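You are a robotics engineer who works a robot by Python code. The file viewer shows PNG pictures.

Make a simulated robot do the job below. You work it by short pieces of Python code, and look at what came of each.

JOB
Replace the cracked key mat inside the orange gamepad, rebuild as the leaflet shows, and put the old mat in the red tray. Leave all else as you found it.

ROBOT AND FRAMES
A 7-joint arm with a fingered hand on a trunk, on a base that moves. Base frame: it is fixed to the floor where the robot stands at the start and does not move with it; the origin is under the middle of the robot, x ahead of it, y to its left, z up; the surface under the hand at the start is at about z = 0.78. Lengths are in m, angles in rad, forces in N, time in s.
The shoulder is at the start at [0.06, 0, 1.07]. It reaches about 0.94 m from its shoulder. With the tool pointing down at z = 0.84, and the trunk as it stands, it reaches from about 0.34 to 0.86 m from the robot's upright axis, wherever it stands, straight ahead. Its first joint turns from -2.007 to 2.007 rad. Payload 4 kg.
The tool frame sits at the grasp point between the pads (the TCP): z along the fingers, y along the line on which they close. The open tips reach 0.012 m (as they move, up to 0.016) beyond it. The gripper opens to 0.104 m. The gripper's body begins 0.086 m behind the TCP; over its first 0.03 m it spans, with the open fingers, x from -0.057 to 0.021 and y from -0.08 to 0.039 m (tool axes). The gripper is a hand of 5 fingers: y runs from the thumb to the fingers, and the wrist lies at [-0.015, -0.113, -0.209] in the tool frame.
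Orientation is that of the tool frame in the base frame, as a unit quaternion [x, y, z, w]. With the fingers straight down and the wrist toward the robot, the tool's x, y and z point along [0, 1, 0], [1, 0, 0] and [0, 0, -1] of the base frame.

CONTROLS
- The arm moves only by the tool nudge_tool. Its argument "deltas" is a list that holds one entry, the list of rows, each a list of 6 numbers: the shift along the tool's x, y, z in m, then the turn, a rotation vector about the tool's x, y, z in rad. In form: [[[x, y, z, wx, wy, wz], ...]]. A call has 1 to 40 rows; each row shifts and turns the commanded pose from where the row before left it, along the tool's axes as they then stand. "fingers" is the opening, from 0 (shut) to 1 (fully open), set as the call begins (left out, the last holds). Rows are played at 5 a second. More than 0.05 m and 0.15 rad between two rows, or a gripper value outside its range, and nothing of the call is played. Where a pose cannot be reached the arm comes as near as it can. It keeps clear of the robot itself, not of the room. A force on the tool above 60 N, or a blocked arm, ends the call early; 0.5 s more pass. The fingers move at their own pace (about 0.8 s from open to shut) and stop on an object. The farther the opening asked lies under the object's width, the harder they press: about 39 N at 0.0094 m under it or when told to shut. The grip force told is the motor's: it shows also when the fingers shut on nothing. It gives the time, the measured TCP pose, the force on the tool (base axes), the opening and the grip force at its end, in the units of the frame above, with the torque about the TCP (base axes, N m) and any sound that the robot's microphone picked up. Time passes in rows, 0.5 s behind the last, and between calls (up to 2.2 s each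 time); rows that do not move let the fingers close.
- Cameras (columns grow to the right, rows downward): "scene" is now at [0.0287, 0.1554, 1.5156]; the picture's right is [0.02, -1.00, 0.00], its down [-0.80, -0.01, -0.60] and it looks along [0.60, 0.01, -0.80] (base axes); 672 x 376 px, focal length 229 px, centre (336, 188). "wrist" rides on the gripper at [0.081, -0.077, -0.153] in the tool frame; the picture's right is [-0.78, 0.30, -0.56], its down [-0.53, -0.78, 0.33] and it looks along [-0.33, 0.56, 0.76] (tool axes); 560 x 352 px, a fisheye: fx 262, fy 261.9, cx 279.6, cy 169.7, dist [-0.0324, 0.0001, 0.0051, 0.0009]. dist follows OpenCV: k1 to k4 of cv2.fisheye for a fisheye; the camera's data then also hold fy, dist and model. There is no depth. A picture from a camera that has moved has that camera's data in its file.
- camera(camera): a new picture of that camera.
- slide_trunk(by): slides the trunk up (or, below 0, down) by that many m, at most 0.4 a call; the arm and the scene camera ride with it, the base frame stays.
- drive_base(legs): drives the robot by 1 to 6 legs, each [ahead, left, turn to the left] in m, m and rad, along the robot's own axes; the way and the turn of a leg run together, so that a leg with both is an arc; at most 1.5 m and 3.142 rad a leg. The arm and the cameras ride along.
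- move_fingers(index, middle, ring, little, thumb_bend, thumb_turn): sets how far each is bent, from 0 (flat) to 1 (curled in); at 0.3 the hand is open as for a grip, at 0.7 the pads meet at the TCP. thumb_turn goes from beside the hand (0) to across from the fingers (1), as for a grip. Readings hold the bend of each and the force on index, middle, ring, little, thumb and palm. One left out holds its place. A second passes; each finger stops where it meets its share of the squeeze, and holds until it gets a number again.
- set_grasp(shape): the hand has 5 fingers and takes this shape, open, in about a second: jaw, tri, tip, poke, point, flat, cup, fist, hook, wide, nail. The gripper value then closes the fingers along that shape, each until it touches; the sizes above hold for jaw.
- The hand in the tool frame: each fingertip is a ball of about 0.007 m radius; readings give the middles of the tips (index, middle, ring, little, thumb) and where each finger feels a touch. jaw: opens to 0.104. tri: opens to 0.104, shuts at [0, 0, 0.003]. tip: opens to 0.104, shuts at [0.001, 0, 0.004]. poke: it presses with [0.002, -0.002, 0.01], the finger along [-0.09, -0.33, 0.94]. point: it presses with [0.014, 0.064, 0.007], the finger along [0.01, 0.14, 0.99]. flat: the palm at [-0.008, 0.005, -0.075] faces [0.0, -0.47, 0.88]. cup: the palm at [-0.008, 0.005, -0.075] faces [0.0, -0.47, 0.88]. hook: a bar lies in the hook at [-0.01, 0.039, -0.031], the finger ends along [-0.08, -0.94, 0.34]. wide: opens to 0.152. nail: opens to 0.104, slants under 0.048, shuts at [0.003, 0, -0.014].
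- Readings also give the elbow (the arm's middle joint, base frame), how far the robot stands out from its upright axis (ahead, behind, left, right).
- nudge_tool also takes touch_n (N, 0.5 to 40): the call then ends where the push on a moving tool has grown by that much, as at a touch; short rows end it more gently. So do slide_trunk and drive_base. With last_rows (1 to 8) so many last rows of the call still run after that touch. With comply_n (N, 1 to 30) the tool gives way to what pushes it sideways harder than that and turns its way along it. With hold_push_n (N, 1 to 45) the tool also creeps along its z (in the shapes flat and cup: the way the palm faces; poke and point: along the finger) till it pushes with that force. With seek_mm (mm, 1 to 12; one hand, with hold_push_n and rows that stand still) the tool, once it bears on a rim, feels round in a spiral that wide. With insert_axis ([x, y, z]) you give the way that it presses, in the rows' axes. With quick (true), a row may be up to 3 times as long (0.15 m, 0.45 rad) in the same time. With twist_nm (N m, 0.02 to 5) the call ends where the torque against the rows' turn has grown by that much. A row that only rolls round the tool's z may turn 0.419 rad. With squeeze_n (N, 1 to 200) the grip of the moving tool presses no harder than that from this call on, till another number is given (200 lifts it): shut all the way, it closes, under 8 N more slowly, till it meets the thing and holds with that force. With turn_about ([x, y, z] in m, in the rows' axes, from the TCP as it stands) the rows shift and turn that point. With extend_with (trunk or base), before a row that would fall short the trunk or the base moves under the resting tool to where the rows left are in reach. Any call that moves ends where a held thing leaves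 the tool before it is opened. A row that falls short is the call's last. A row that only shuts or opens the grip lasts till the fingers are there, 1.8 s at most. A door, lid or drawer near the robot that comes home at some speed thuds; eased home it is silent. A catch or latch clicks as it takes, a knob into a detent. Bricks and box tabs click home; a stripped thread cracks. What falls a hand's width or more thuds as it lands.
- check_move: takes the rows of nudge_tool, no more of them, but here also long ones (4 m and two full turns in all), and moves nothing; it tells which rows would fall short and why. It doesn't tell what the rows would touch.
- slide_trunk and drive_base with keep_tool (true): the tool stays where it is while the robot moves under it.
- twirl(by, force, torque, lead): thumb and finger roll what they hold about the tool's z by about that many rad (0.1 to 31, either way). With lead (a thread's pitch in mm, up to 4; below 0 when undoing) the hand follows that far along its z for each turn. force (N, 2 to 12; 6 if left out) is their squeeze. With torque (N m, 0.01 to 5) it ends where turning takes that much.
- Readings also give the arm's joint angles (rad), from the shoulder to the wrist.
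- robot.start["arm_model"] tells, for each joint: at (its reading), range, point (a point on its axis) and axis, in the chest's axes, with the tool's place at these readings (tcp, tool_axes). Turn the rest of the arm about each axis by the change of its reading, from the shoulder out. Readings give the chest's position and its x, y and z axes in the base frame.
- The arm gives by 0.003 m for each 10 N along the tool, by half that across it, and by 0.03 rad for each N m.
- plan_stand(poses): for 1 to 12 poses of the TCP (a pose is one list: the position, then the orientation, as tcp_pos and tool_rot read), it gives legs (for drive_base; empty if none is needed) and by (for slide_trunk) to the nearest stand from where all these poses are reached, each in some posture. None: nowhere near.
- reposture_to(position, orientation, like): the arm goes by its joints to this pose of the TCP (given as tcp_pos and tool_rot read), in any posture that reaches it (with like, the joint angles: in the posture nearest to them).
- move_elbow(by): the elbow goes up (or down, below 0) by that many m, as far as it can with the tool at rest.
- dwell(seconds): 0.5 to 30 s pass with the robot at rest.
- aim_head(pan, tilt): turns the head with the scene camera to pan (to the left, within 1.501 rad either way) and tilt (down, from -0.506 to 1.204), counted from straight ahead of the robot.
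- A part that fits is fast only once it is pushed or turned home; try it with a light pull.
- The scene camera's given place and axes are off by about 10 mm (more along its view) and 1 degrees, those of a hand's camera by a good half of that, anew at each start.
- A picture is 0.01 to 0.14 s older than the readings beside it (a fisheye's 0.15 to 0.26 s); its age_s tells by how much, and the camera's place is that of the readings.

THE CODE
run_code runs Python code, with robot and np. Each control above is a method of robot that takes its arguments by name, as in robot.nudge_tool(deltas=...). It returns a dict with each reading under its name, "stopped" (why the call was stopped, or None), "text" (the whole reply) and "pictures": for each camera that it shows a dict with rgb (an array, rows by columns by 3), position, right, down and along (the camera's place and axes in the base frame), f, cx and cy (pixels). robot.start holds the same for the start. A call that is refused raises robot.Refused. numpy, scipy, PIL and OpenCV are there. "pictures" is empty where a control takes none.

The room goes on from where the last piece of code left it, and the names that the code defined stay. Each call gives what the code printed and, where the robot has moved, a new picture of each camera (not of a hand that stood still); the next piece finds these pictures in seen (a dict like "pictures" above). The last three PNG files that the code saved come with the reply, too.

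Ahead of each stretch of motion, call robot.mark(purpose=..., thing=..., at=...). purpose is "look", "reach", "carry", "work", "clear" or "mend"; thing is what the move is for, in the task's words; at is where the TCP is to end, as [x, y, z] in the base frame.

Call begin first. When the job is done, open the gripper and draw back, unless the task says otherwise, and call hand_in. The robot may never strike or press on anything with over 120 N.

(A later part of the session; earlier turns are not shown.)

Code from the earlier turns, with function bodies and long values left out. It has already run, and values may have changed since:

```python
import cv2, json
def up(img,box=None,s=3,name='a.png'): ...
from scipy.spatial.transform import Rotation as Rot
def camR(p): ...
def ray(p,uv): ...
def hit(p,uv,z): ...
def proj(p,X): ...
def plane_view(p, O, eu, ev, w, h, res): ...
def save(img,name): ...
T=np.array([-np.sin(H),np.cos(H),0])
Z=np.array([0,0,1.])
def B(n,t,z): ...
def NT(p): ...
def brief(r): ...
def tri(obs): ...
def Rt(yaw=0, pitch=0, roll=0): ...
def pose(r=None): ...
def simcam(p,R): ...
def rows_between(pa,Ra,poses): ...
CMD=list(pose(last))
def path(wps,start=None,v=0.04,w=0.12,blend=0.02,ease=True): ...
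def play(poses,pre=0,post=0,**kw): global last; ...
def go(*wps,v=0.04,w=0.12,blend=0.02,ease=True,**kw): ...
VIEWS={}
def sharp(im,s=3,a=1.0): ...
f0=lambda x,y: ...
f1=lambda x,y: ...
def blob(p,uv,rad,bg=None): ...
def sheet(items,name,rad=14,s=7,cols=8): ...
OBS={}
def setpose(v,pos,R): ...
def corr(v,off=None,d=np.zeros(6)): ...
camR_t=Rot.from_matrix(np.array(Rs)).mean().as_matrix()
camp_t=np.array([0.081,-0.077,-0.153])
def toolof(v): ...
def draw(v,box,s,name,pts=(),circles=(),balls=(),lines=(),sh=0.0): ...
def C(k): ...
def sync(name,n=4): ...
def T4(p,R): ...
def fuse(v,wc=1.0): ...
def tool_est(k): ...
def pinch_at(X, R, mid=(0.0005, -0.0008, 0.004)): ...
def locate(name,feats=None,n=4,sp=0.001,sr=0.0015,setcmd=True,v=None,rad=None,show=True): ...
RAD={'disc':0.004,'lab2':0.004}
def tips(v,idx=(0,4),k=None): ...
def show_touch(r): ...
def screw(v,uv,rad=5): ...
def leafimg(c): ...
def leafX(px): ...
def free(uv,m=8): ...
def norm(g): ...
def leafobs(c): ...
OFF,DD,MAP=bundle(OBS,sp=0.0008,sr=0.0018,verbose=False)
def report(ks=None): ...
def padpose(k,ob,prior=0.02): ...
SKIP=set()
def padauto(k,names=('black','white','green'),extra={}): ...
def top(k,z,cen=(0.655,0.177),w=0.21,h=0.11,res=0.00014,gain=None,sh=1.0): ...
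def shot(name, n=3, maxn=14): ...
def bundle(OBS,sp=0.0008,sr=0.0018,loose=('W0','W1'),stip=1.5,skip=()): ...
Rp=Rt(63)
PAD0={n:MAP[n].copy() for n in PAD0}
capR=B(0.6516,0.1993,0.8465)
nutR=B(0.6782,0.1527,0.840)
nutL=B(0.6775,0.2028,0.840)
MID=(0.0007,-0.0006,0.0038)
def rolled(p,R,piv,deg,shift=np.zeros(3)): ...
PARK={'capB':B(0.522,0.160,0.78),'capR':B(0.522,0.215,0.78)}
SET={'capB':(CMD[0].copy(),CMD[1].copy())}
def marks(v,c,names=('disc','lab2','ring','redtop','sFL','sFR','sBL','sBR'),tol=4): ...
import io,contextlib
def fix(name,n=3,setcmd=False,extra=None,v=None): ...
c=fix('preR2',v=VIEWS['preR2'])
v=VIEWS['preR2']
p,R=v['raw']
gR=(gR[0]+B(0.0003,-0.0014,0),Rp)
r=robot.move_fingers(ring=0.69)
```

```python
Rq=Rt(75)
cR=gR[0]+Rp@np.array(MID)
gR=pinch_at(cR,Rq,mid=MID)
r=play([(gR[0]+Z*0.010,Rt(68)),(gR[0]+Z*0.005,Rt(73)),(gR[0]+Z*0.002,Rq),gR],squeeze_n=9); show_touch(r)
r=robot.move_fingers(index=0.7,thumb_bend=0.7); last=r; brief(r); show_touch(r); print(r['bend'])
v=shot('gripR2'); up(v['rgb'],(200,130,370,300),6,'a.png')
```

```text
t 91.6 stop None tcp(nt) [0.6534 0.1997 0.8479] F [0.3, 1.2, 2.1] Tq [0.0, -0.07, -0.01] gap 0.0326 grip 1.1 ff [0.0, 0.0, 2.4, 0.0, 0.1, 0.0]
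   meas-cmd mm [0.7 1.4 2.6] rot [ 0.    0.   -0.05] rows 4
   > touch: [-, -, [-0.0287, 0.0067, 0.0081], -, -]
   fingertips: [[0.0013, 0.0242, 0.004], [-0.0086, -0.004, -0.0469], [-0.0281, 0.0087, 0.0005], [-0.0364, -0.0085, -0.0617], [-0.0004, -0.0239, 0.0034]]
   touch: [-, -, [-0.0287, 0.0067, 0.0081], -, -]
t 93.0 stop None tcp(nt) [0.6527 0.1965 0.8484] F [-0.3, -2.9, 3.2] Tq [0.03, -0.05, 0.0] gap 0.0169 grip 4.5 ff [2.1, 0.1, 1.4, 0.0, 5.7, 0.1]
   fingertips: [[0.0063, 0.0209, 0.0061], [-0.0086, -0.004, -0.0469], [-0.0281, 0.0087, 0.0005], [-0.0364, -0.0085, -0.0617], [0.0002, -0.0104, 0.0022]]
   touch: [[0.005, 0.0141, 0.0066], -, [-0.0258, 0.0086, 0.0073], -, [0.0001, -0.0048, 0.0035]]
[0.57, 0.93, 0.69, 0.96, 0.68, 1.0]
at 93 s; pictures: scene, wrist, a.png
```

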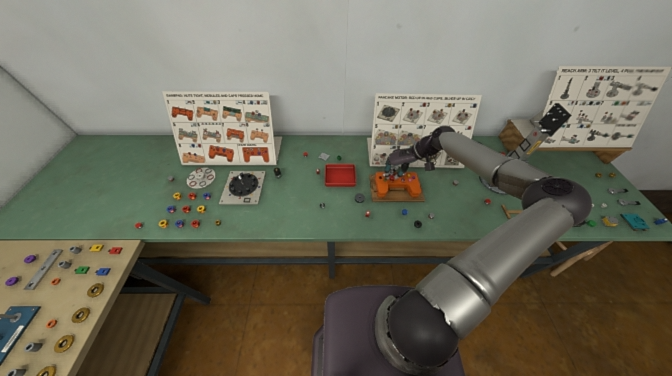

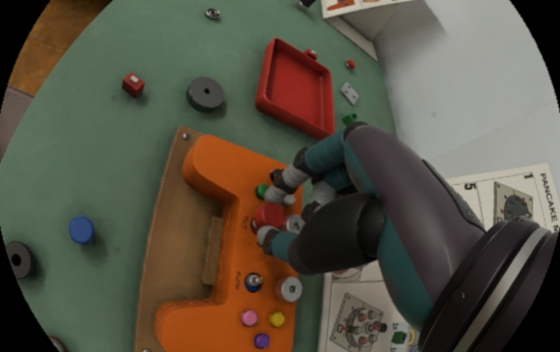

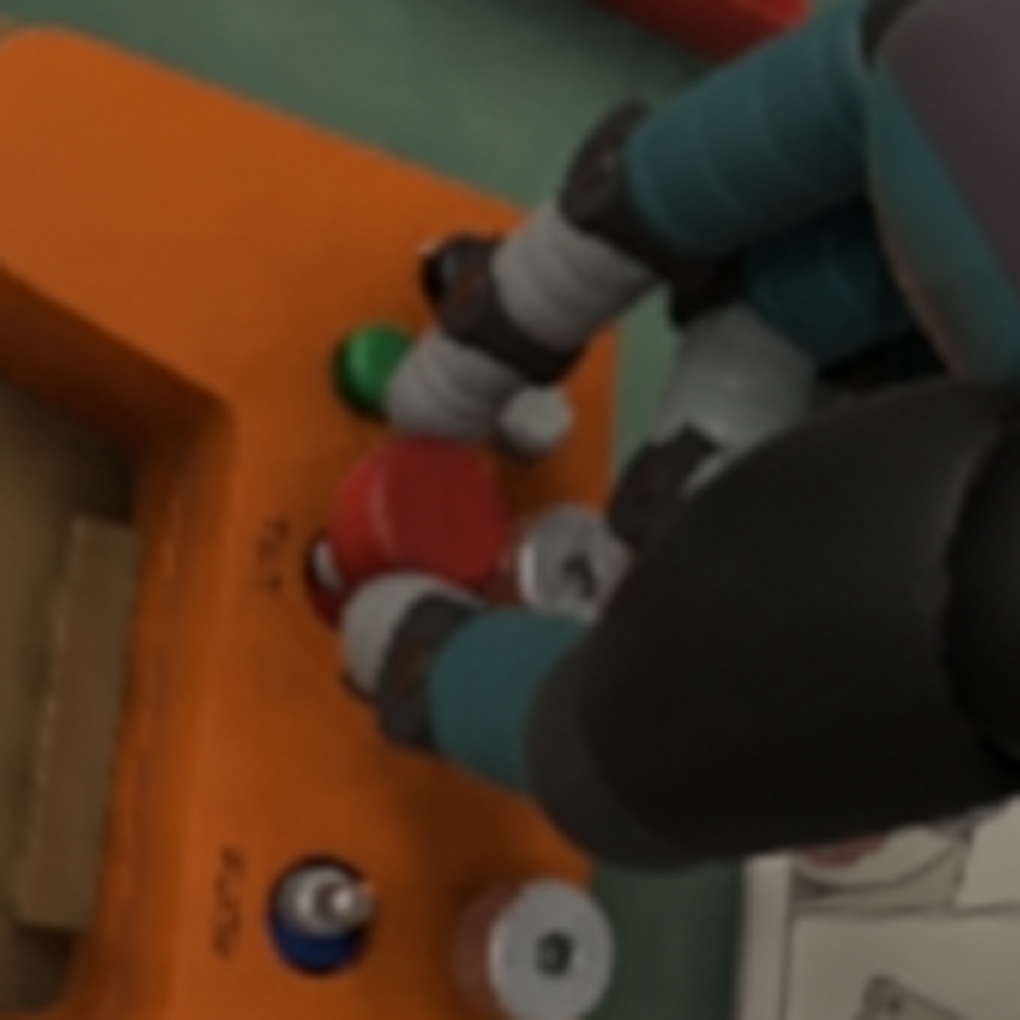

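```python
p,R=CMD[0].copy(),CMD[1].copy()
r=play([(p+R@np.array([-0.0005,-0.0035,0]),R)],squeeze_n=22); show_touch(r)
r=robot.move_fingers(index=0.66); last=r; brief(r); show_touch(r); print(r['bend'])
```

```text
t 93.8 stop None tcp(nt) [0.6509 0.1932 0.8475] F [-1.2, -1.6, 3.3] Tq [0.03, -0.09, 0.02] gap 0.0163 grip 7.4 ff [3.7, 0.1, 4.0, 0.0, 6.2, 0.0]
   meas-cmd mm [-1.4 -1.6  2.2] rot [ 0.    0.11 -0.05] rows 1
   > touch: [[0.0054, 0.0186, 0.006], -, [-0.0248, 0.0061, 0.0079], -, [-0.0006, -0.0018, 0.0028]]
   fingertips: [[0.0076, 0.0217, 0.0068], [-0.0086, -0.004, -0.0469], [-0.0291, 0.006, -0.0004], [-0.0364, -0.0085, -0.0617], [-0.0025, -0.0073, 0.0027]]
   touch: [[0.0054, 0.0186, 0.006], -, [-0.0248, 0.0061, 0.0079], -, [-0.0006, -0.0018, 0.0028]]
t 94.8 stop None tcp(nt) [0.6513 0.1946 0.8471] F [-1.3, -1.0, 1.2] Tq [0.04, -0.04, -0.01] gap 0.0156 grip 7.4 ff [6.7, 0.0, 1.6, 0.1, 7.7, 0.0]
   fingertips: [[0.0059, 0.0207, 0.0059], [-0.0086, -0.004, -0.0469], [-0.0269, 0.0078, 0.0001], [-0.0364, -0.0085, -0.0617], [-0.0031, -0.009, 0.0032]]
   touch: [[0.0039, 0.0165, 0.0056], -, [-0.0251, 0.0062, 0.0076], -, [-0.0016, -0.0037, 0.0033]]
[0.58, 0.93, 0.7, 0.96, 0.69, 1.0]
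at 95 s; pictures: scene, wrist
```

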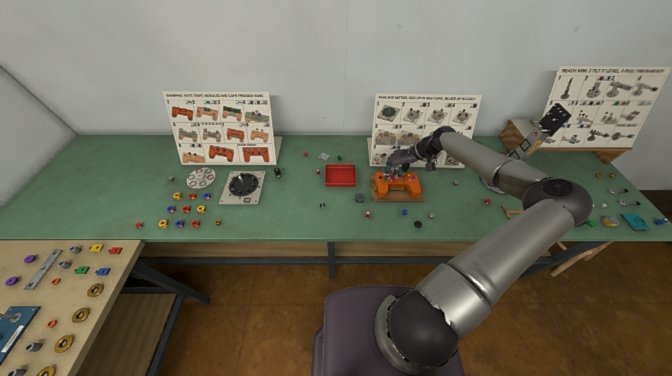

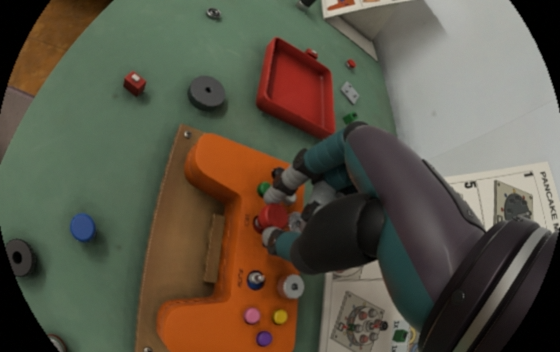

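```python
P0,R0p=CMD[0].copy(),CMD[1].copy(); piv=np.array([-0.027,0.007,0.003])
robot.mark(purpose='work',thing='red stick cap',at=list(rolled(P0,R0p,piv,6)[0]))
r=play([rolled(P0,R0p,piv,d,-Z*0.0001*d) for d in (1,2,3,4,5,6)],post=1,squeeze_n=12); show_touch(r)
v=shot('lev3'); up(v['rgb'],(200,130,370,300),6,'a.png')
```

```text
t 96.5 stop None tcp(nt) [0.6531 0.1945 0.8499] F [-0.2, -1.6, 2.5] Tq [-0.03, -0.21, 0.01] gap 0.0161 grip 8.3 ff [4.6, 0.0, 6.8, 0.0, 5.3, 0.0]
   meas-cmd mm [ 0.3 -0.2  2.4] rot [ 0.01 -0.38  0.18] rows 7
   > touch: [[0.0044, 0.0147, 0.006], -, [-0.0296, 0.0069, 0.0068], -, [-0.0009, -0.0058, 0.0042]]
   fingertips: [[0.0058, 0.0188, 0.0064], [-0.0086, -0.004, -0.0469], [-0.0285, 0.0089, -0.0017], [-0.0364, -0.0085, -0.0617], [-0.0016, -0.0107, 0.0044]]
   touch: [[0.0044, 0.0147, 0.006], -, [-0.0296, 0.0069, 0.0068], -, [-0.0009, -0.0058, 0.0042]]
at 97 s; pictures: scene, wrist, a.png
```

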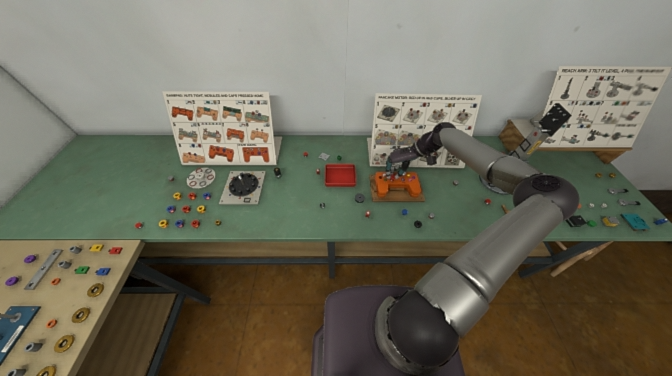

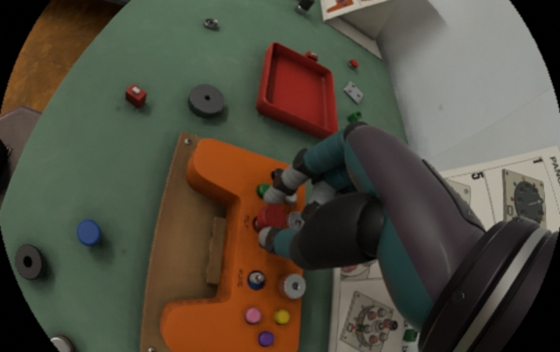

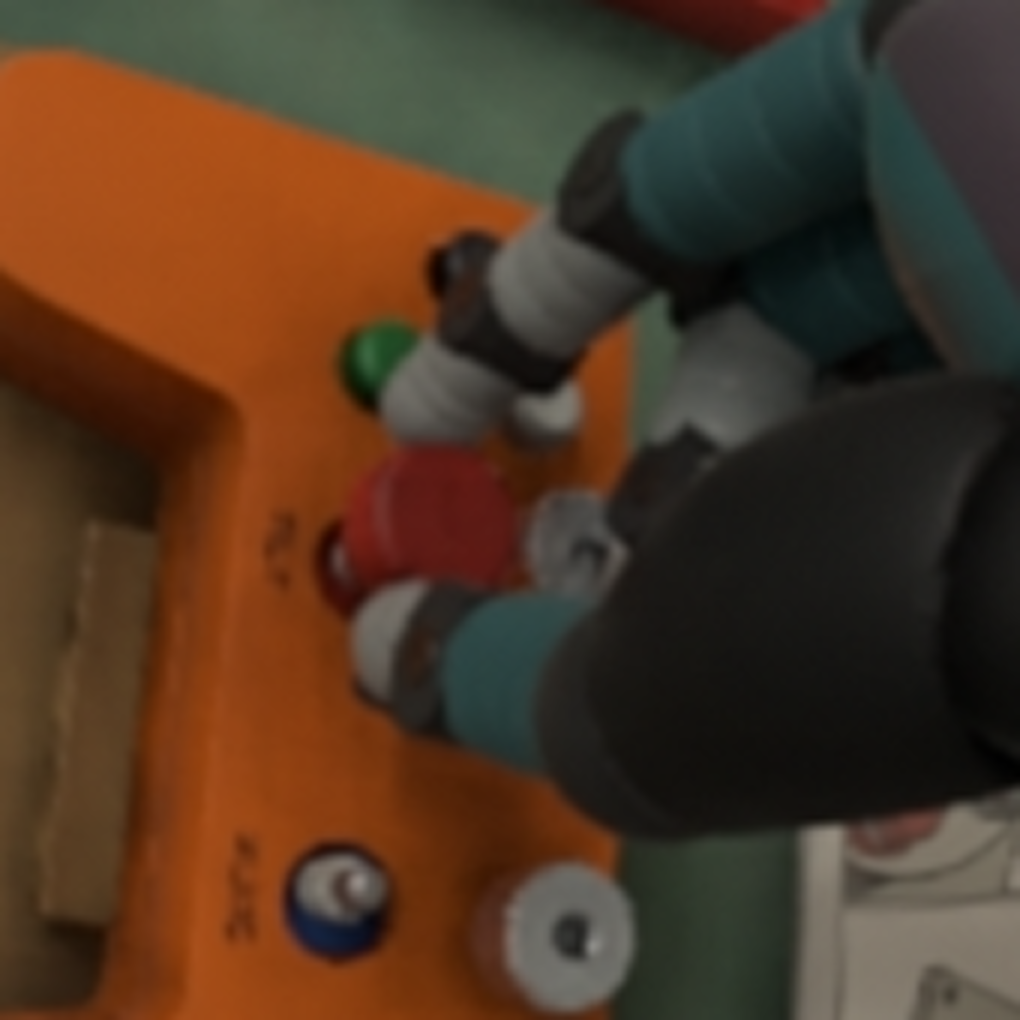

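```python
r=play([rolled(P0,R0p,piv,d,-Z*0.0001*d) for d in (7,8,9)],post=1,squeeze_n=18); show_touch(r)
v=shot('lev4'); up(v['rgb'],(200,130,370,300),6,'a.png')
```

```text
t 97.9 stop None tcp(nt) [0.6506 0.1938 0.8522] F [-1.5, -1.4, 3.7] Tq [0.02, -0.14, -0.02] gap 0.015 grip 8.3 ff [5.6, 0.0, 3.8, 0.0, 6.6, 0.0]
   meas-cmd mm [-2.5 -0.8  3.6] rot [0.03 0.06 0.07] rows 4
   > touch: [[0.0029, 0.0146, 0.0055], -, [-0.0295, 0.007, 0.0072], -, [-0.0022, -0.0058, 0.0064]]
   fingertips: [[0.0065, 0.0184, 0.0059], [-0.0086, -0.004, -0.0469], [-0.0287, 0.0087, -0.0007], [-0.0364, -0.0085, -0.0617], [-0.0016, -0.0107, 0.0044]]
   touch: [[0.0029, 0.0146, 0.0055], -, [-0.0295, 0.007, 0.0072], -, [-0.0022, -0.0058, 0.0064]]
at 98 s; pictures: scene, wrist, a.png
```

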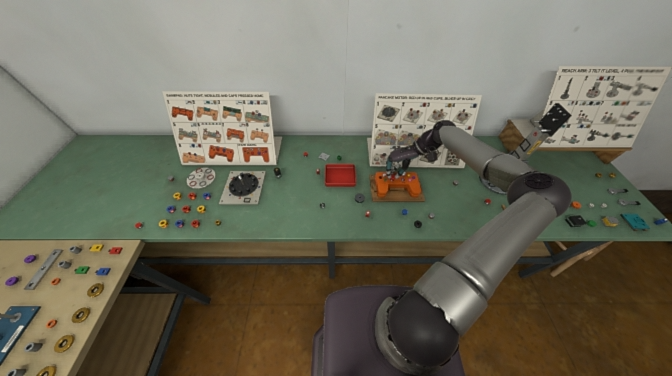

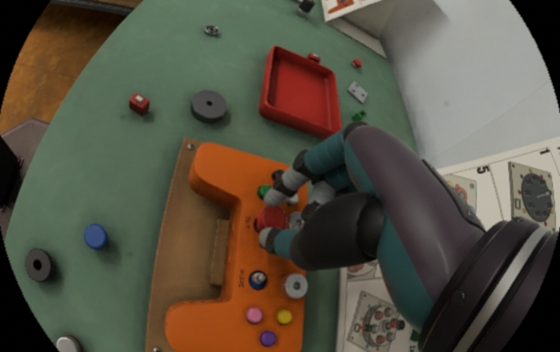

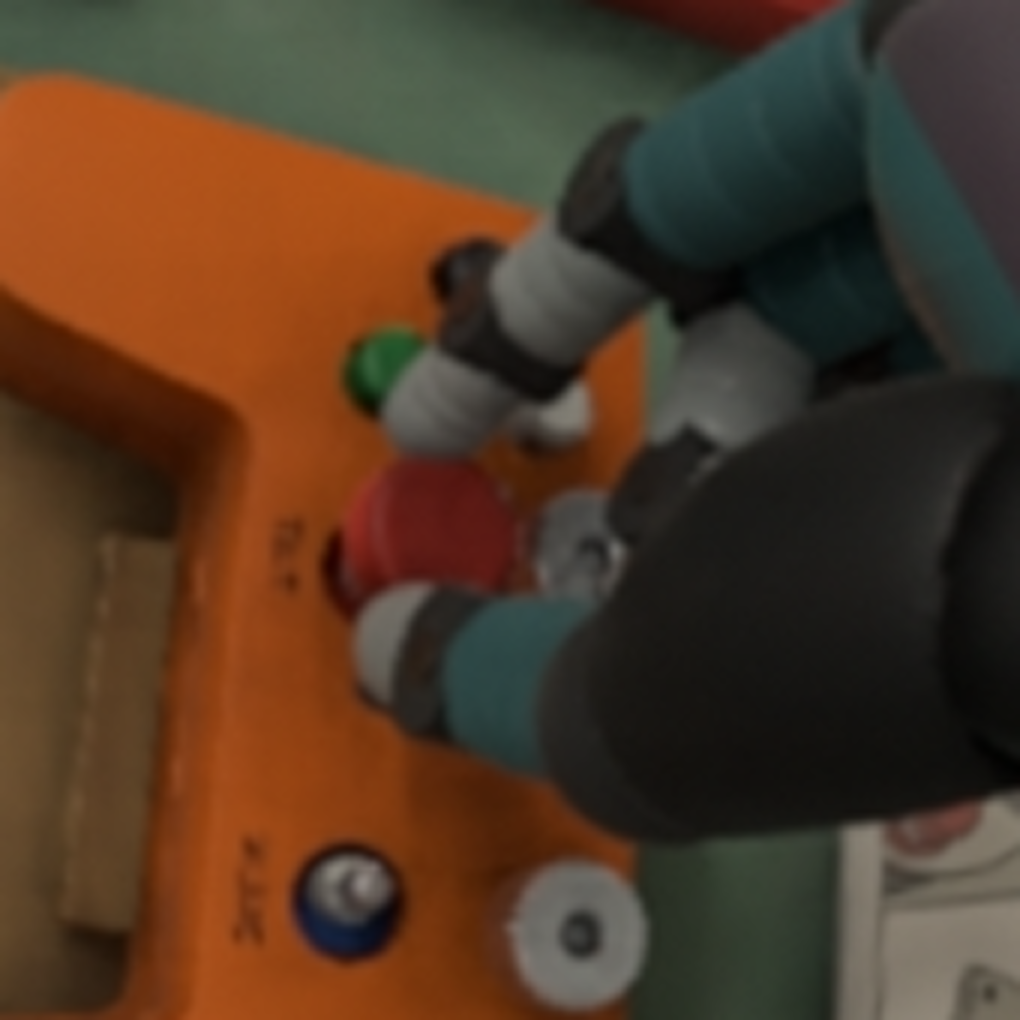

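```python
capR=B(0.6518,0.1995,0.8465)
gR=pinch_at(capR-Z*0.0065,Rq,mid=MID)
robot.mark(purpose='mend',thing='red stick cap',at=list(gR[0]))
p,R=CMD[0].copy(),CMD[1].copy()
r=play([(p+Z*0.003+T*0.002,R)]*2+path([(gR[0]+Z*0.005,Rq),gR],start=(p+Z*0.003+T*0.002,R),v=0.005,w=0.07,blend=0.002),fingers=0.31,squeeze_n=7); show_touch(r)
r=play([],post=1,fingers=0.0); show_touch(r)
v=shot('gripR3'); up(v['rgb'],(200,130,370,300),6,'a.png')
```

```text
t 99.9 stop None tcp(nt) [0.6523 0.1998 0.8465] F [0.4, 0.0, 0.1] Tq [-0.01, -0.01, 0.04] gap 0.0326 grip 0.1 ff [0.0, 0.0, 0.0, 0.0, 0.0, 0.0]
   meas-cmd mm [-0.3 -0.1  2.7] rot [ 0.23  0.11 -0.05] rows 8
   fingertips: [[0.0004, 0.0231, 0.0041], [-0.0086, -0.004, -0.0469], [-0.0252, -0.0065, -0.0549], [-0.0364, -0.0085, -0.0617], [0.0, -0.0241, 0.0038]]
t 101.1 stop None tcp(nt) [0.6522 0.1999 0.846 ] F [-0.7, -0.5, -0.6] Tq [0.01, -0.01, -0.02] gap 0.0168 grip 6.8 ff [6.2, 0.0, 0.1, 0.0, 5.9, 0.0]
   meas-cmd mm [-0.4  0.   2.2] rot [ 0.11  0.11 -0.05] rows 1
   > mean force: [-0.14, 0.16, 0.38]
   > touch: [[-0.0003, 0.0093, 0.0033], -, -, -, [-0.0008, -0.0123, 0.0031]]
   fingertips: [[0.0001, 0.0133, 0.0044], [-0.0089, -0.0042, -0.0495], [-0.0235, -0.0066, -0.0586], [-0.0359, -0.0089, -0.0647], [-0.0007, -0.0176, 0.0035]]
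   touch: [[-0.0003, 0.0093, 0.0033], -, -, -, [-0.0008, -0.0123, 0.0031]]
at 101 s; pictures: scene, wrist, a.png
```

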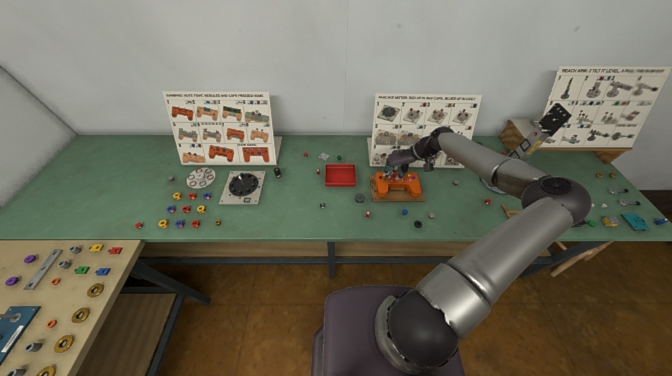

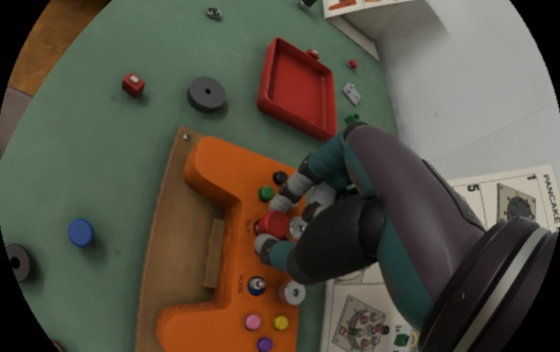

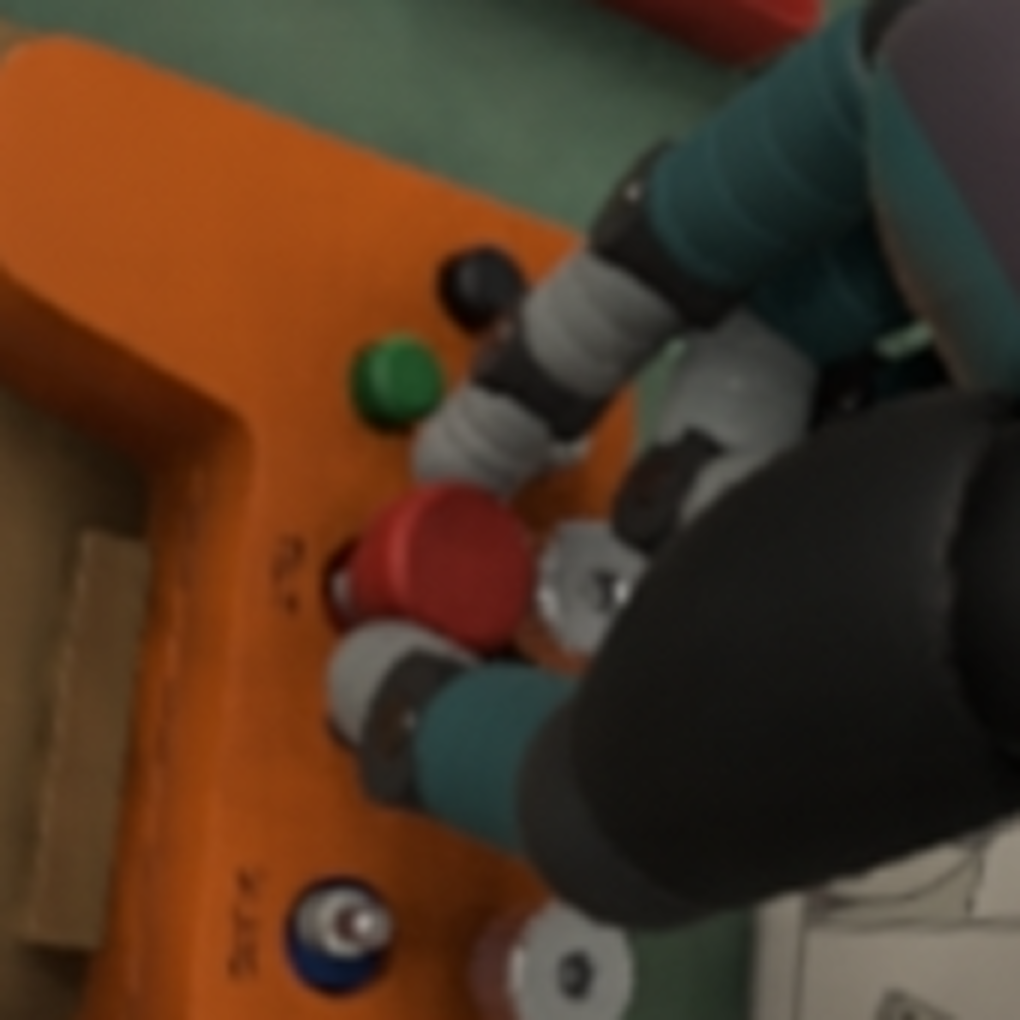

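```python
r=robot.move_fingers(ring=0.69); last=r; print(r['bend'],r['finger forces'])
r=play([],post=1,squeeze_n=25); print(r['bend'])
r=robot.move_fingers(ring=0.69); last=r; brief(r); show_touch(r); print(r['bend'])
print('nut in tool',CMD[1].T@(nutL-pose(r)[0]))
```

```text
[0.65, 0.97, 0.94, 1.0, 0.63, 1.0] [6.2, 0.0, 0.0, 0.0, 6.1, 0.1]
t 102.9 stop None tcp(nt) [0.6522 0.1999 0.8461] F [-0.4, 0.1, -0.1] Tq [0.01, 0.03, -0.02] gap 0.0159 grip 6.0 ff [6.3, 0.1, 0.0, 0.0, 6.1, 0.1]
   meas-cmd mm [-0.4  0.   2.3] rot [ 0.11  0.11 -0.05] rows 1
   > mean force: [-0.22, 0.14, 0.2]
   > touch: [[-0.0004, 0.0091, 0.0041], -, -, -, [-0.0009, -0.0121, 0.0034]]
[0.64, 0.97, 0.86, 1.0, 0.63, 1.0]
t 103.8 stop None tcp(nt) [0.6522 0.1999 0.8461] F [0.0, -0.8, 0.6] Tq [0.01, -0.03, 0.01] gap 0.0159 grip 6.2 ff [6.3, 0.0, 0.0, 0.1, 6.0, 0.1]
   fingertips: [[0.0001, 0.0133, 0.0044], [-0.009, -0.0047, -0.053], [-0.0245, -0.0054, -0.0282], [-0.0353, -0.008, -0.0668], [-0.0007, -0.0176, 0.0035]]
   touch: [[-0.0004, 0.0097, 0.0042], -, -, -, [-0.0011, -0.0118, 0.0026]]
[0.64, 0.97, 0.82, 1.0, 0.63, 1.0]
nut in tool [-0.0237  0.0093  0.0061]
at 104 s; pictures: scene, wrist
```

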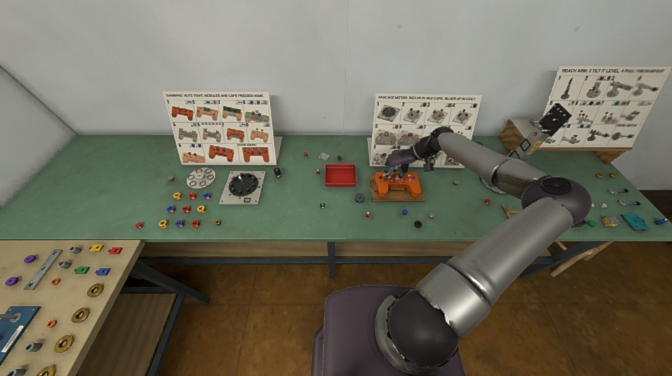

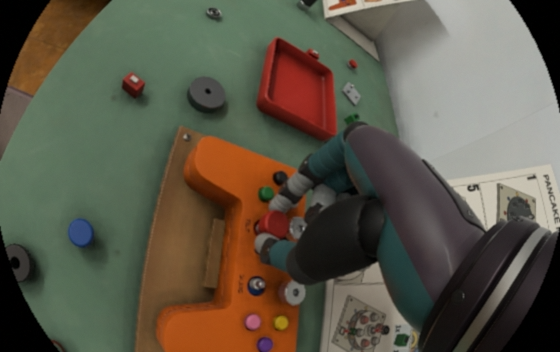

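```python
r=play([],post=1,squeeze_n=45); print(r['bend'],r['fingertips'][2])
for i in range(4):
    if r['finger forces'][2]>0.8: break
    r=robot.move_fingers(ring=0.68); last=r
    print(r['bend'],r['fingertips'][2],r['finger forces'],r['wrist_force'])
    if r['fingertips'][2][2]>-0.003: break
show_touch(r)
```

```text
t 104.6 stop None tcp(nt) [0.6522 0.1999 0.8461] F [-0.7, 0.6, -0.1] Tq [0.01, 0.0, -0.02] gap 0.0159 grip 5.8 ff [6.3, 0.0, 0.0, 0.0, 6.0, 0.0]
   meas-cmd mm [-0.4  0.   2.3] rot [ 0.11  0.11 -0.05] rows 1
   > mean force: [-0.19, 0.26, -0.26]
   > touch: [[-0.0002, 0.0081, 0.0039], -, -, -, [-0.0011, -0.0121, 0.0035]]
[0.64, 0.97, 0.77, 1.0, 0.63, 1.0] [-0.0263, -0.0032, -0.0146]
[0.64, 0.97, 0.67, 1.0, 0.63, 1.0] [-0.0278, 0.0102, 0.0009] [6.2, 0.1, 7.3, 0.0, 5.8, 0.0] [-1.3, -1.9, 6.9]
   fingertips: [[0.0012, 0.0143, 0.0049], [-0.009, -0.0047, -0.053], [-0.0278, 0.0102, 0.0009], [-0.0353, -0.008, -0.0668], [-0.0007, -0.0176, 0.0035]]
   touch: [[0.0004, 0.0092, 0.0038], -, [-0.0294, 0.0088, 0.0077], -, [-0.0011, -0.0124, 0.0026]]
at 106 s; pictures: scene, wrist
```

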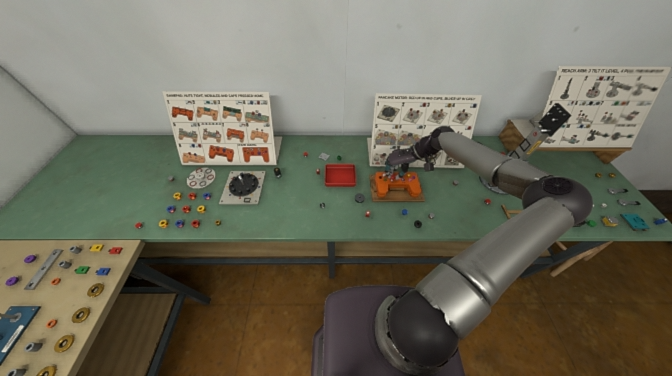

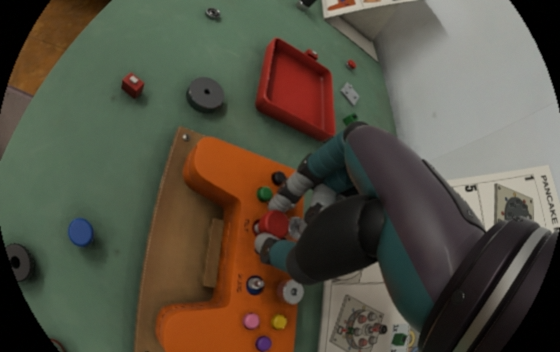

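```python
print([l for l in r['text'].split('\n') if 'heard' in l],NT(r['tcp_pos']))
P0,R0p=CMD[0].copy(),CMD[1].copy(); piv=np.array([-0.028,0.009,0.003])
robot.mark(purpose='work',thing='red stick cap',at=list(rolled(P0,R0p,piv,5)[0]))
r=play([rolled(P0,R0p,piv,d) for d in (1,2,3,4,5)],post=1); show_touch(r)
v=shot('lev5'); up(v['rgb'],(200,130,370,300),6,'a.png')
```

```text
['heard: pop'] [0.6526 0.1982 0.8492]
t 107.8 stop None tcp(nt) [0.6529 0.1983 0.8519] F [0.7, -3.0, 8.2] Tq [0.08, -0.21, -0.08] gap 0.0158 grip 9.7 ff [6.0, 0.0, 7.4, 0.1, 6.0, 0.1]
   meas-cmd mm [-0.  -1.5  5.7] rot [-0.1  -0.53  0.06] rows 6
   > touch: [[-0.0002, 0.009, 0.0035], -, [-0.0291, 0.0151, 0.0094], -, [-0.0015, -0.012, 0.0027]]
   fingertips: [[0.0012, 0.0143, 0.0049], [-0.009, -0.0047, -0.053], [-0.0278, 0.016, 0.002], [-0.0353, -0.008, -0.0668], [-0.0007, -0.0176, 0.0035]]
   touch: [[-0.0002, 0.009, 0.0035], -, [-0.0291, 0.0151, 0.0094], -, [-0.0015, -0.012, 0.0027]]
at 108 s; pictures: scene, wrist, a.png
```

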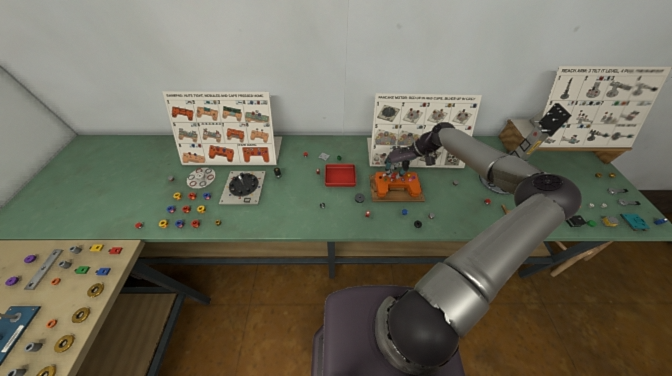

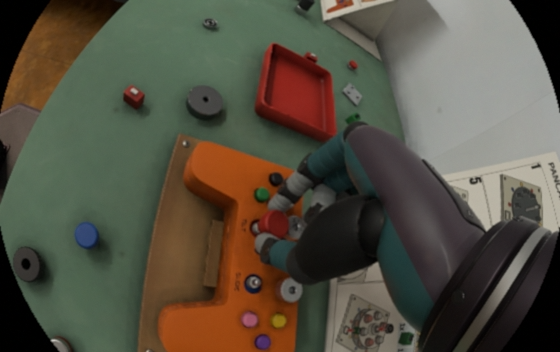

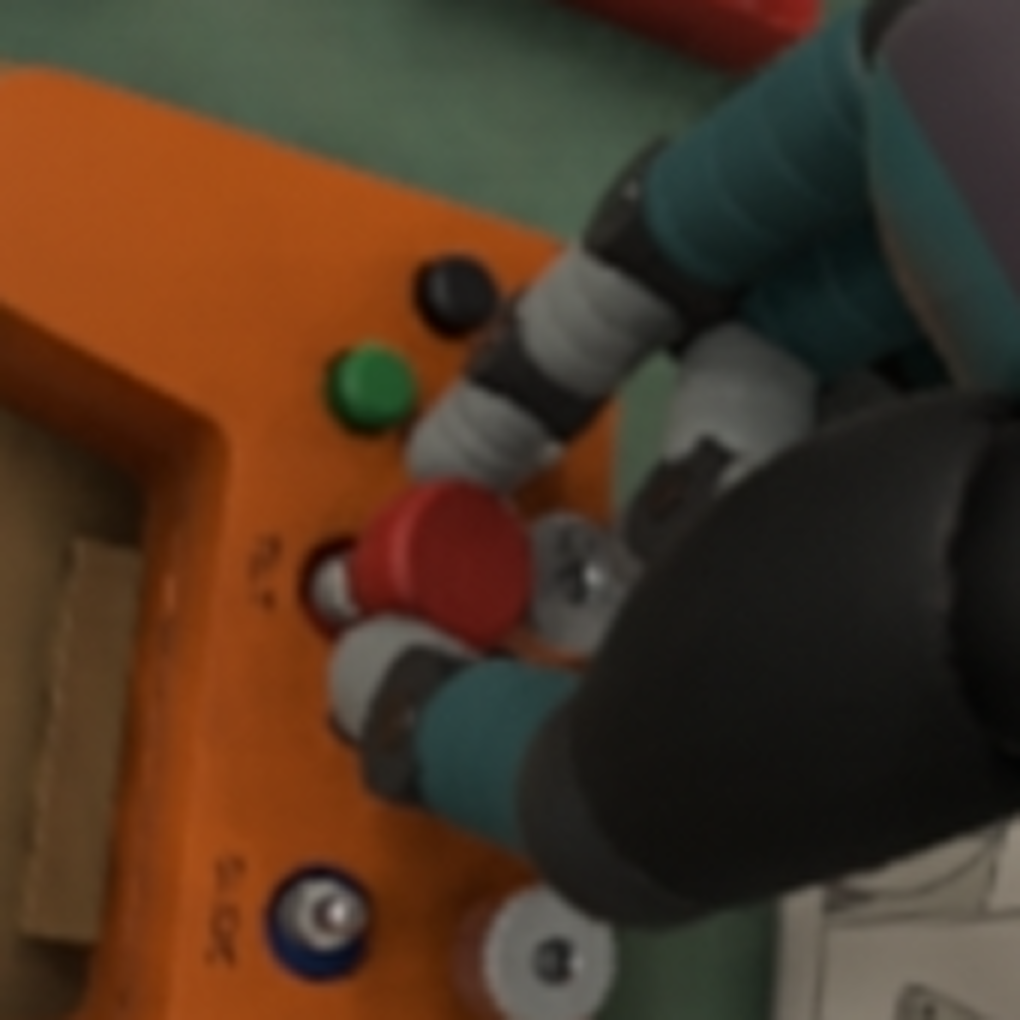

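```python
CMD[0]=CMD[0]+Z*0.002
p,R=CMD[0].copy(),CMD[1].copy()
tp=PARK['capR']+Z*0.014
robot.mark(purpose='carry',thing='red stick cap',at=list(tp))
r=play([(p+Z*0.004,R),(p+Z*0.009,R)]+path([(p+Z*0.024,R),(B(0.56,0.21,0.868),Rq),(tp+Z*0.03,Rq),(tp+Z*0.007,Rq)],start=(p+Z*0.009,R),v=0.03,blend=0.012),squeeze_n=10); show_touch(r)
def setdown(z0,n=8,step=0.0015,f=2.0,**kw):
    p,R=CMD[0].copy(),CMD[1].copy()
    r=play([(p-Z*step*i,R) for i in range(1,n+1)],touch_n=f,**kw)
    if r['stopped']: CMD[0]=np.array([p[0],p[1],r['tcp_pos'][2]])
    return r
r=setdown(0); show_touch(r)
v=shot('setR'); up(v['rgb'],(200,130,370,300),6,'a.png')
```

```text
t 110.6 stop None tcp(nt) [0.5229 0.2147 0.8015] F [0.2, -0.3, 0.0] Tq [0.03, 0.0, -0.02] gap 0.0161 grip 5.2 ff [6.1, 0.0, 0.0, 0.0, 6.0, 0.1]
   meas-cmd mm [ 0.9 -0.3  0.5] rot [-0.11  0.23  0.07] rows 11
   > touch: [[-0.0003, 0.0093, 0.0038], -, -, -, [-0.0015, -0.0114, 0.0027]]
   fingertips: [[0.0012, 0.0143, 0.0049], [-0.009, -0.0047, -0.053], [-0.0287, 0.0221, 0.0041], [-0.0353, -0.008, -0.0668], [-0.0007, -0.0176, 0.0035]]
   touch: [[-0.0003, 0.0093, 0.0038], -, -, -, [-0.0015, -0.0114, 0.0027]]
t 112.2 stop stopped in row 6: the force on the tool changed by as much as was asked; the commanded pose now lies on the row's line, as far along as the tool got tcp(nt) [0.5239 0.2136 0.7959] F [0.8, 0.4, 0.1] Tq [0.02, 0.01, -0.01] gap 0.0157 grip 6.5 ff [6.2, 0.1, 0.1, 0.0, 6.2, 0.1]
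   meas-cmd mm [0. 0. 0.] rot [-0.11  0.23  0.07] rows 8
   > touch: [[0.0001, 0.0088, 0.0038], -, -, -, [-0.0008, -0.0112, 0.0031]]
   > stopped in row 6: the force on the tool changed by as much as was asked; the commanded pose now lies on the row's line, as far along as the tool got
   fingertips: [[0.0012, 0.0143, 0.0049], [-0.009, -0.0047, -0.053], [-0.0287, 0.0221, 0.0041], [-0.0353, -0.008, -0.0668], [-0.0007, -0.0176, 0.0035]]
   touch: [[0.0001, 0.0088, 0.0038], -, -, -, [-0.0008, -0.0112, 0.0031]]
at 112 s; pictures: scene, wrist, a.png
```

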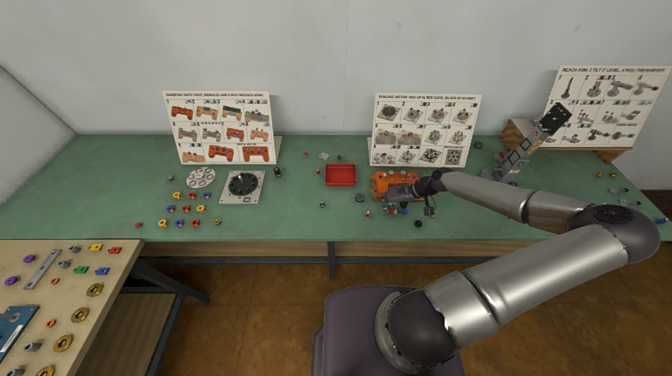

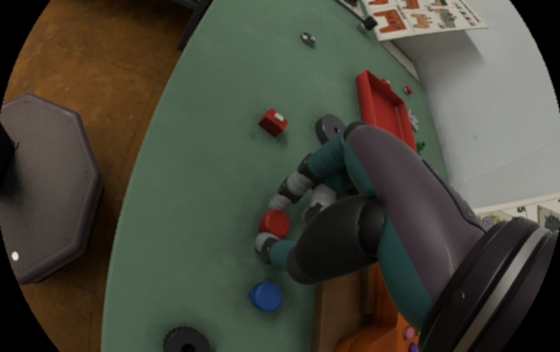

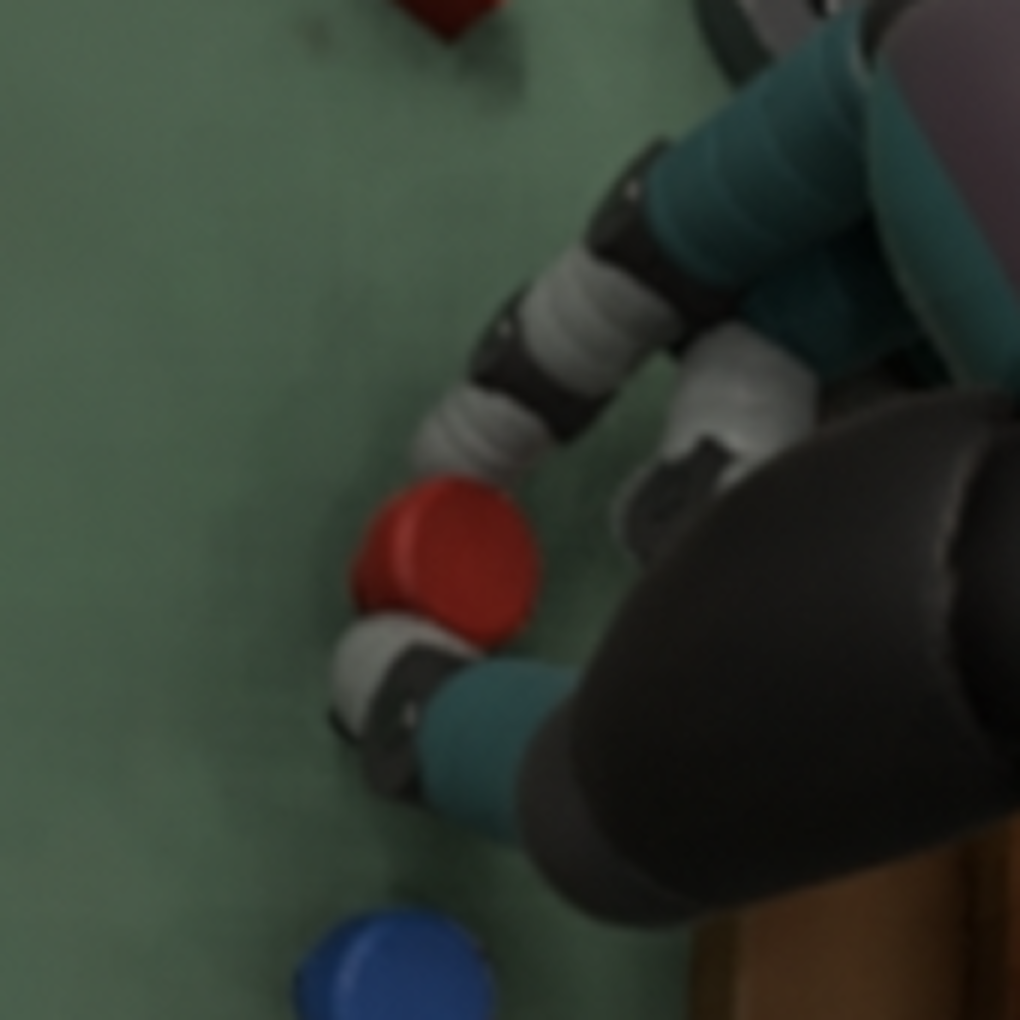

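```python
SET['capR']=(CMD[0].copy(),CMD[1].copy())
p,R=CMD[0].copy(),CMD[1].copy()
robot.mark(purpose='clear',thing='red stick cap',at=list(p+Z*0.03))
r=play([(p-Z*0.0005,R)],post=1,fingers=0.30,squeeze_n=7)
RnL=Rt(50); gN=pinch_at(nutL-Z*0.0045,RnL,mid=MID)
robot.mark(purpose='reach',thing='left thumb nut',at=list(gN[0]))
r=go((p+Z*0.04,R),(B(0.57,0.21,0.862),Rt(66)),(gN[0]+Z*0.02,RnL),v=0.035,blend=0.015,post=1)
c=fix('preNL')
draw(c,(170,140,350,320),7,'a.png',circles=[(nutL,.01),(nutR,.01)],pts=[PAD0[n] for n in ['black','white','green','yellow','pink','purple']],balls=tips(c,k='preNL'),sh=.6);
```

```text
t 113.8 stop None tcp(nt) [0.5238 0.2137 0.7959] F [0.2, -0.9, 0.2] Tq [-0.01, 0.01, 0.0] gap 0.0303 grip 0.1 ff [0.0, 0.1, 0.0, 0.0, 0.0, 0.1]
   meas-cmd mm [ 1.8 -1.3  0.5] rot [-0.11  0.23  0.07] rows 2
t 115.9 stop None tcp(nt) [0.6788 0.2014 0.8599] F [0.0, 0.6, -0.3] Tq [0.02, 0.01, -0.01] gap 0.0301 grip 0.1 ff [0.0, 0.1, 0.0, 0.0, 0.1, 0.0]
   meas-cmd mm [ 0.4 -1.4  0.6] rot [-0.06  0.25  0.02] rows 9
preNL tool [0.6777 0.2041 0.8594] est-cmd mm [-0.71  1.25  0.08] deg [0.16 0.13 0.02] n 4 rms 0.19 {'disc': np.float64(0.2), 'lab2': np.float64(0.2)}
at 116 s; pictures: scene, wrist, a.png
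```

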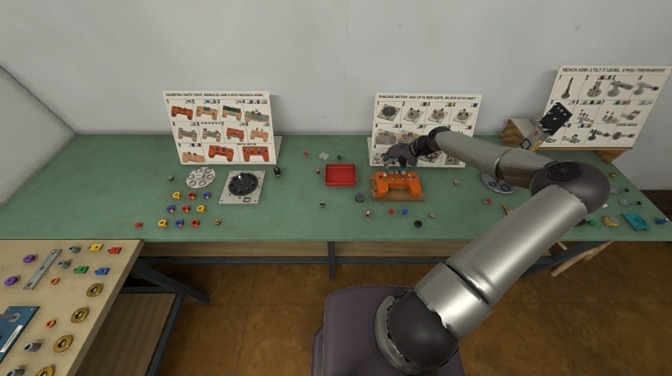

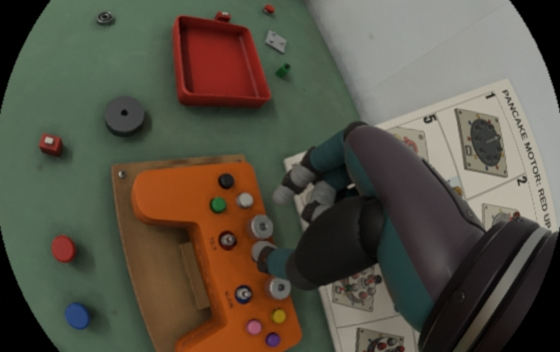

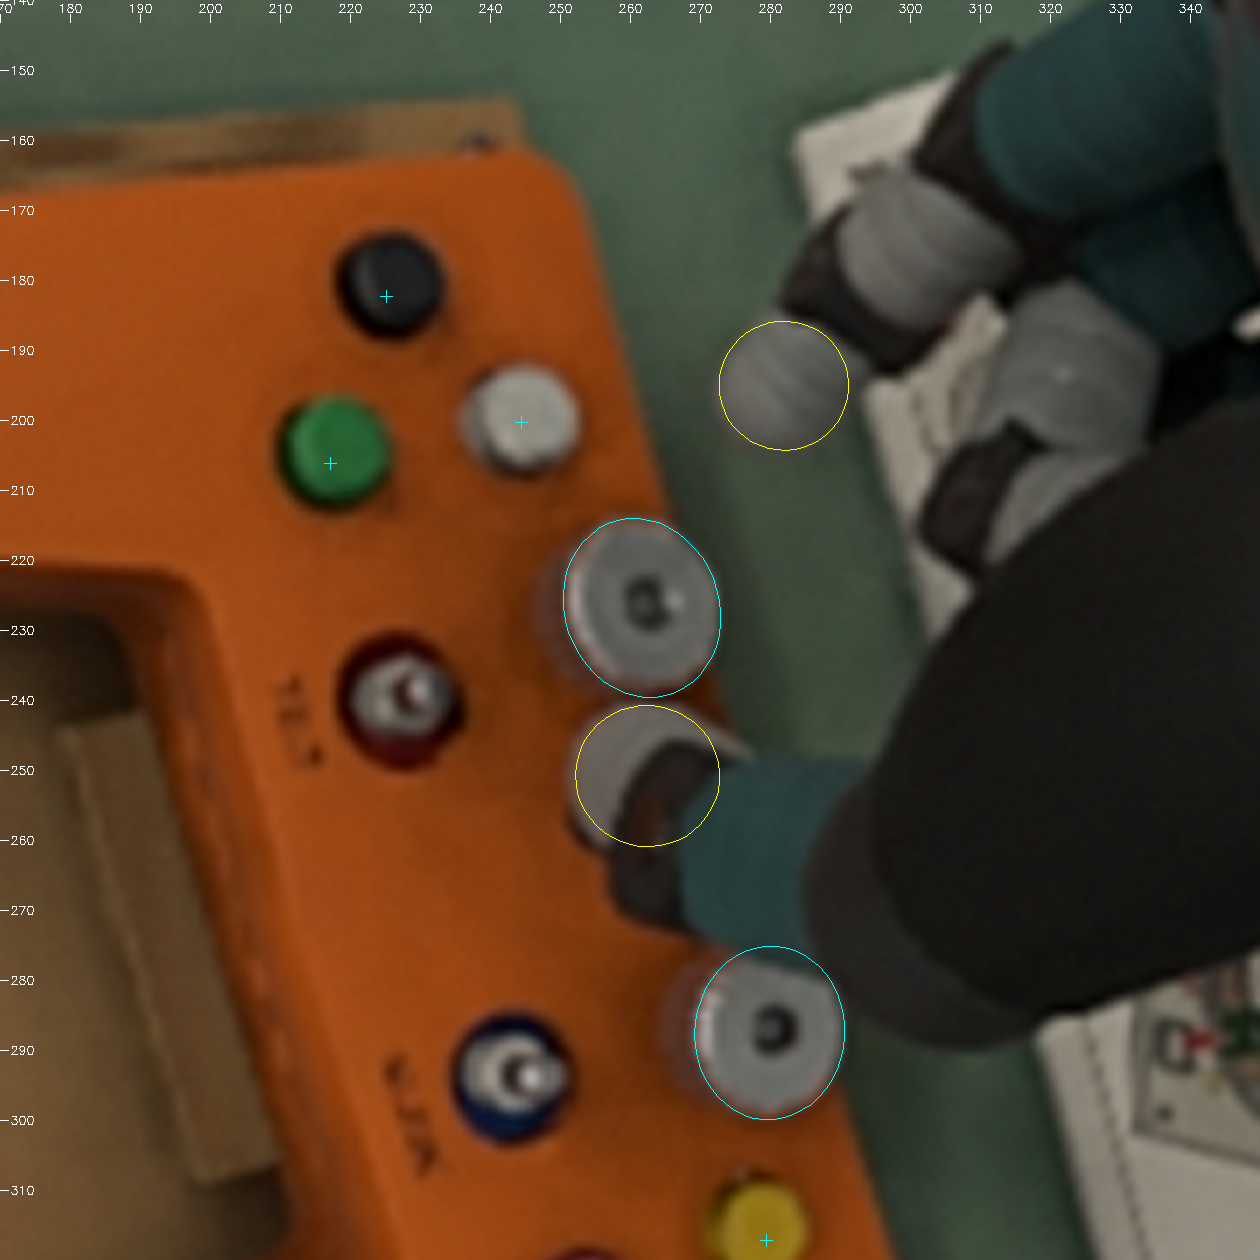

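```python
def adopt(k,wz=0.5):
    # take the pictured pose as the place of the commanded one
    d=tool_est(k)[0]-VIEWS[k]['cmd'][0]; d[2]*=wz; CMD[0]=CMD[0]+d
adopt('preNL')
nutL=B(0.6777,0.2030,0.840); gN=pinch_at(nutL-Z*0.0045,RnL,mid=MID)
r=play([(gN[0]+Z*h,RnL) for h in (0.013,0.007,0.002,0)],post=1); show_touch(r)
c=fix('atNL')
draw(c,(200,160,330,290),7,'a.png',circles=[(nutL,.01),(nutR,.01)],balls=tips(c,k='atNL'),sh=.6);
```

```text
t 117.1 stop None tcp(nt) [0.6812 0.202  0.839 ] F [0.0, -0.5, -0.6] Tq [-0.01, 0.0, -0.03] gap 0.0301 grip 0.1 ff [0.0, 0.1, 0.0, 0.0, 0.0, 0.0]
   meas-cmd mm [ 2.6 -1.  -0.3] rot [-0.09  0.14 -0.1 ] rows 5
   fingertips: [[0.0005, 0.0228, 0.0033], [-0.0077, -0.0032, -0.0466], [-0.0248, -0.0076, -0.0552], [-0.0365, -0.0076, -0.0618], [0.0002, -0.0236, 0.003]]
atNL tool [0.6799 0.2043 0.8416] est-cmd mm [1.26 1.33 2.33] deg [ 0.16  0.03 -0.01] n 4 rms 0.31 {'disc': np.float64(0.4), 'lab2': np.float64(0.2)}
at 117 s; pictures: scene, wrist, a.png
```

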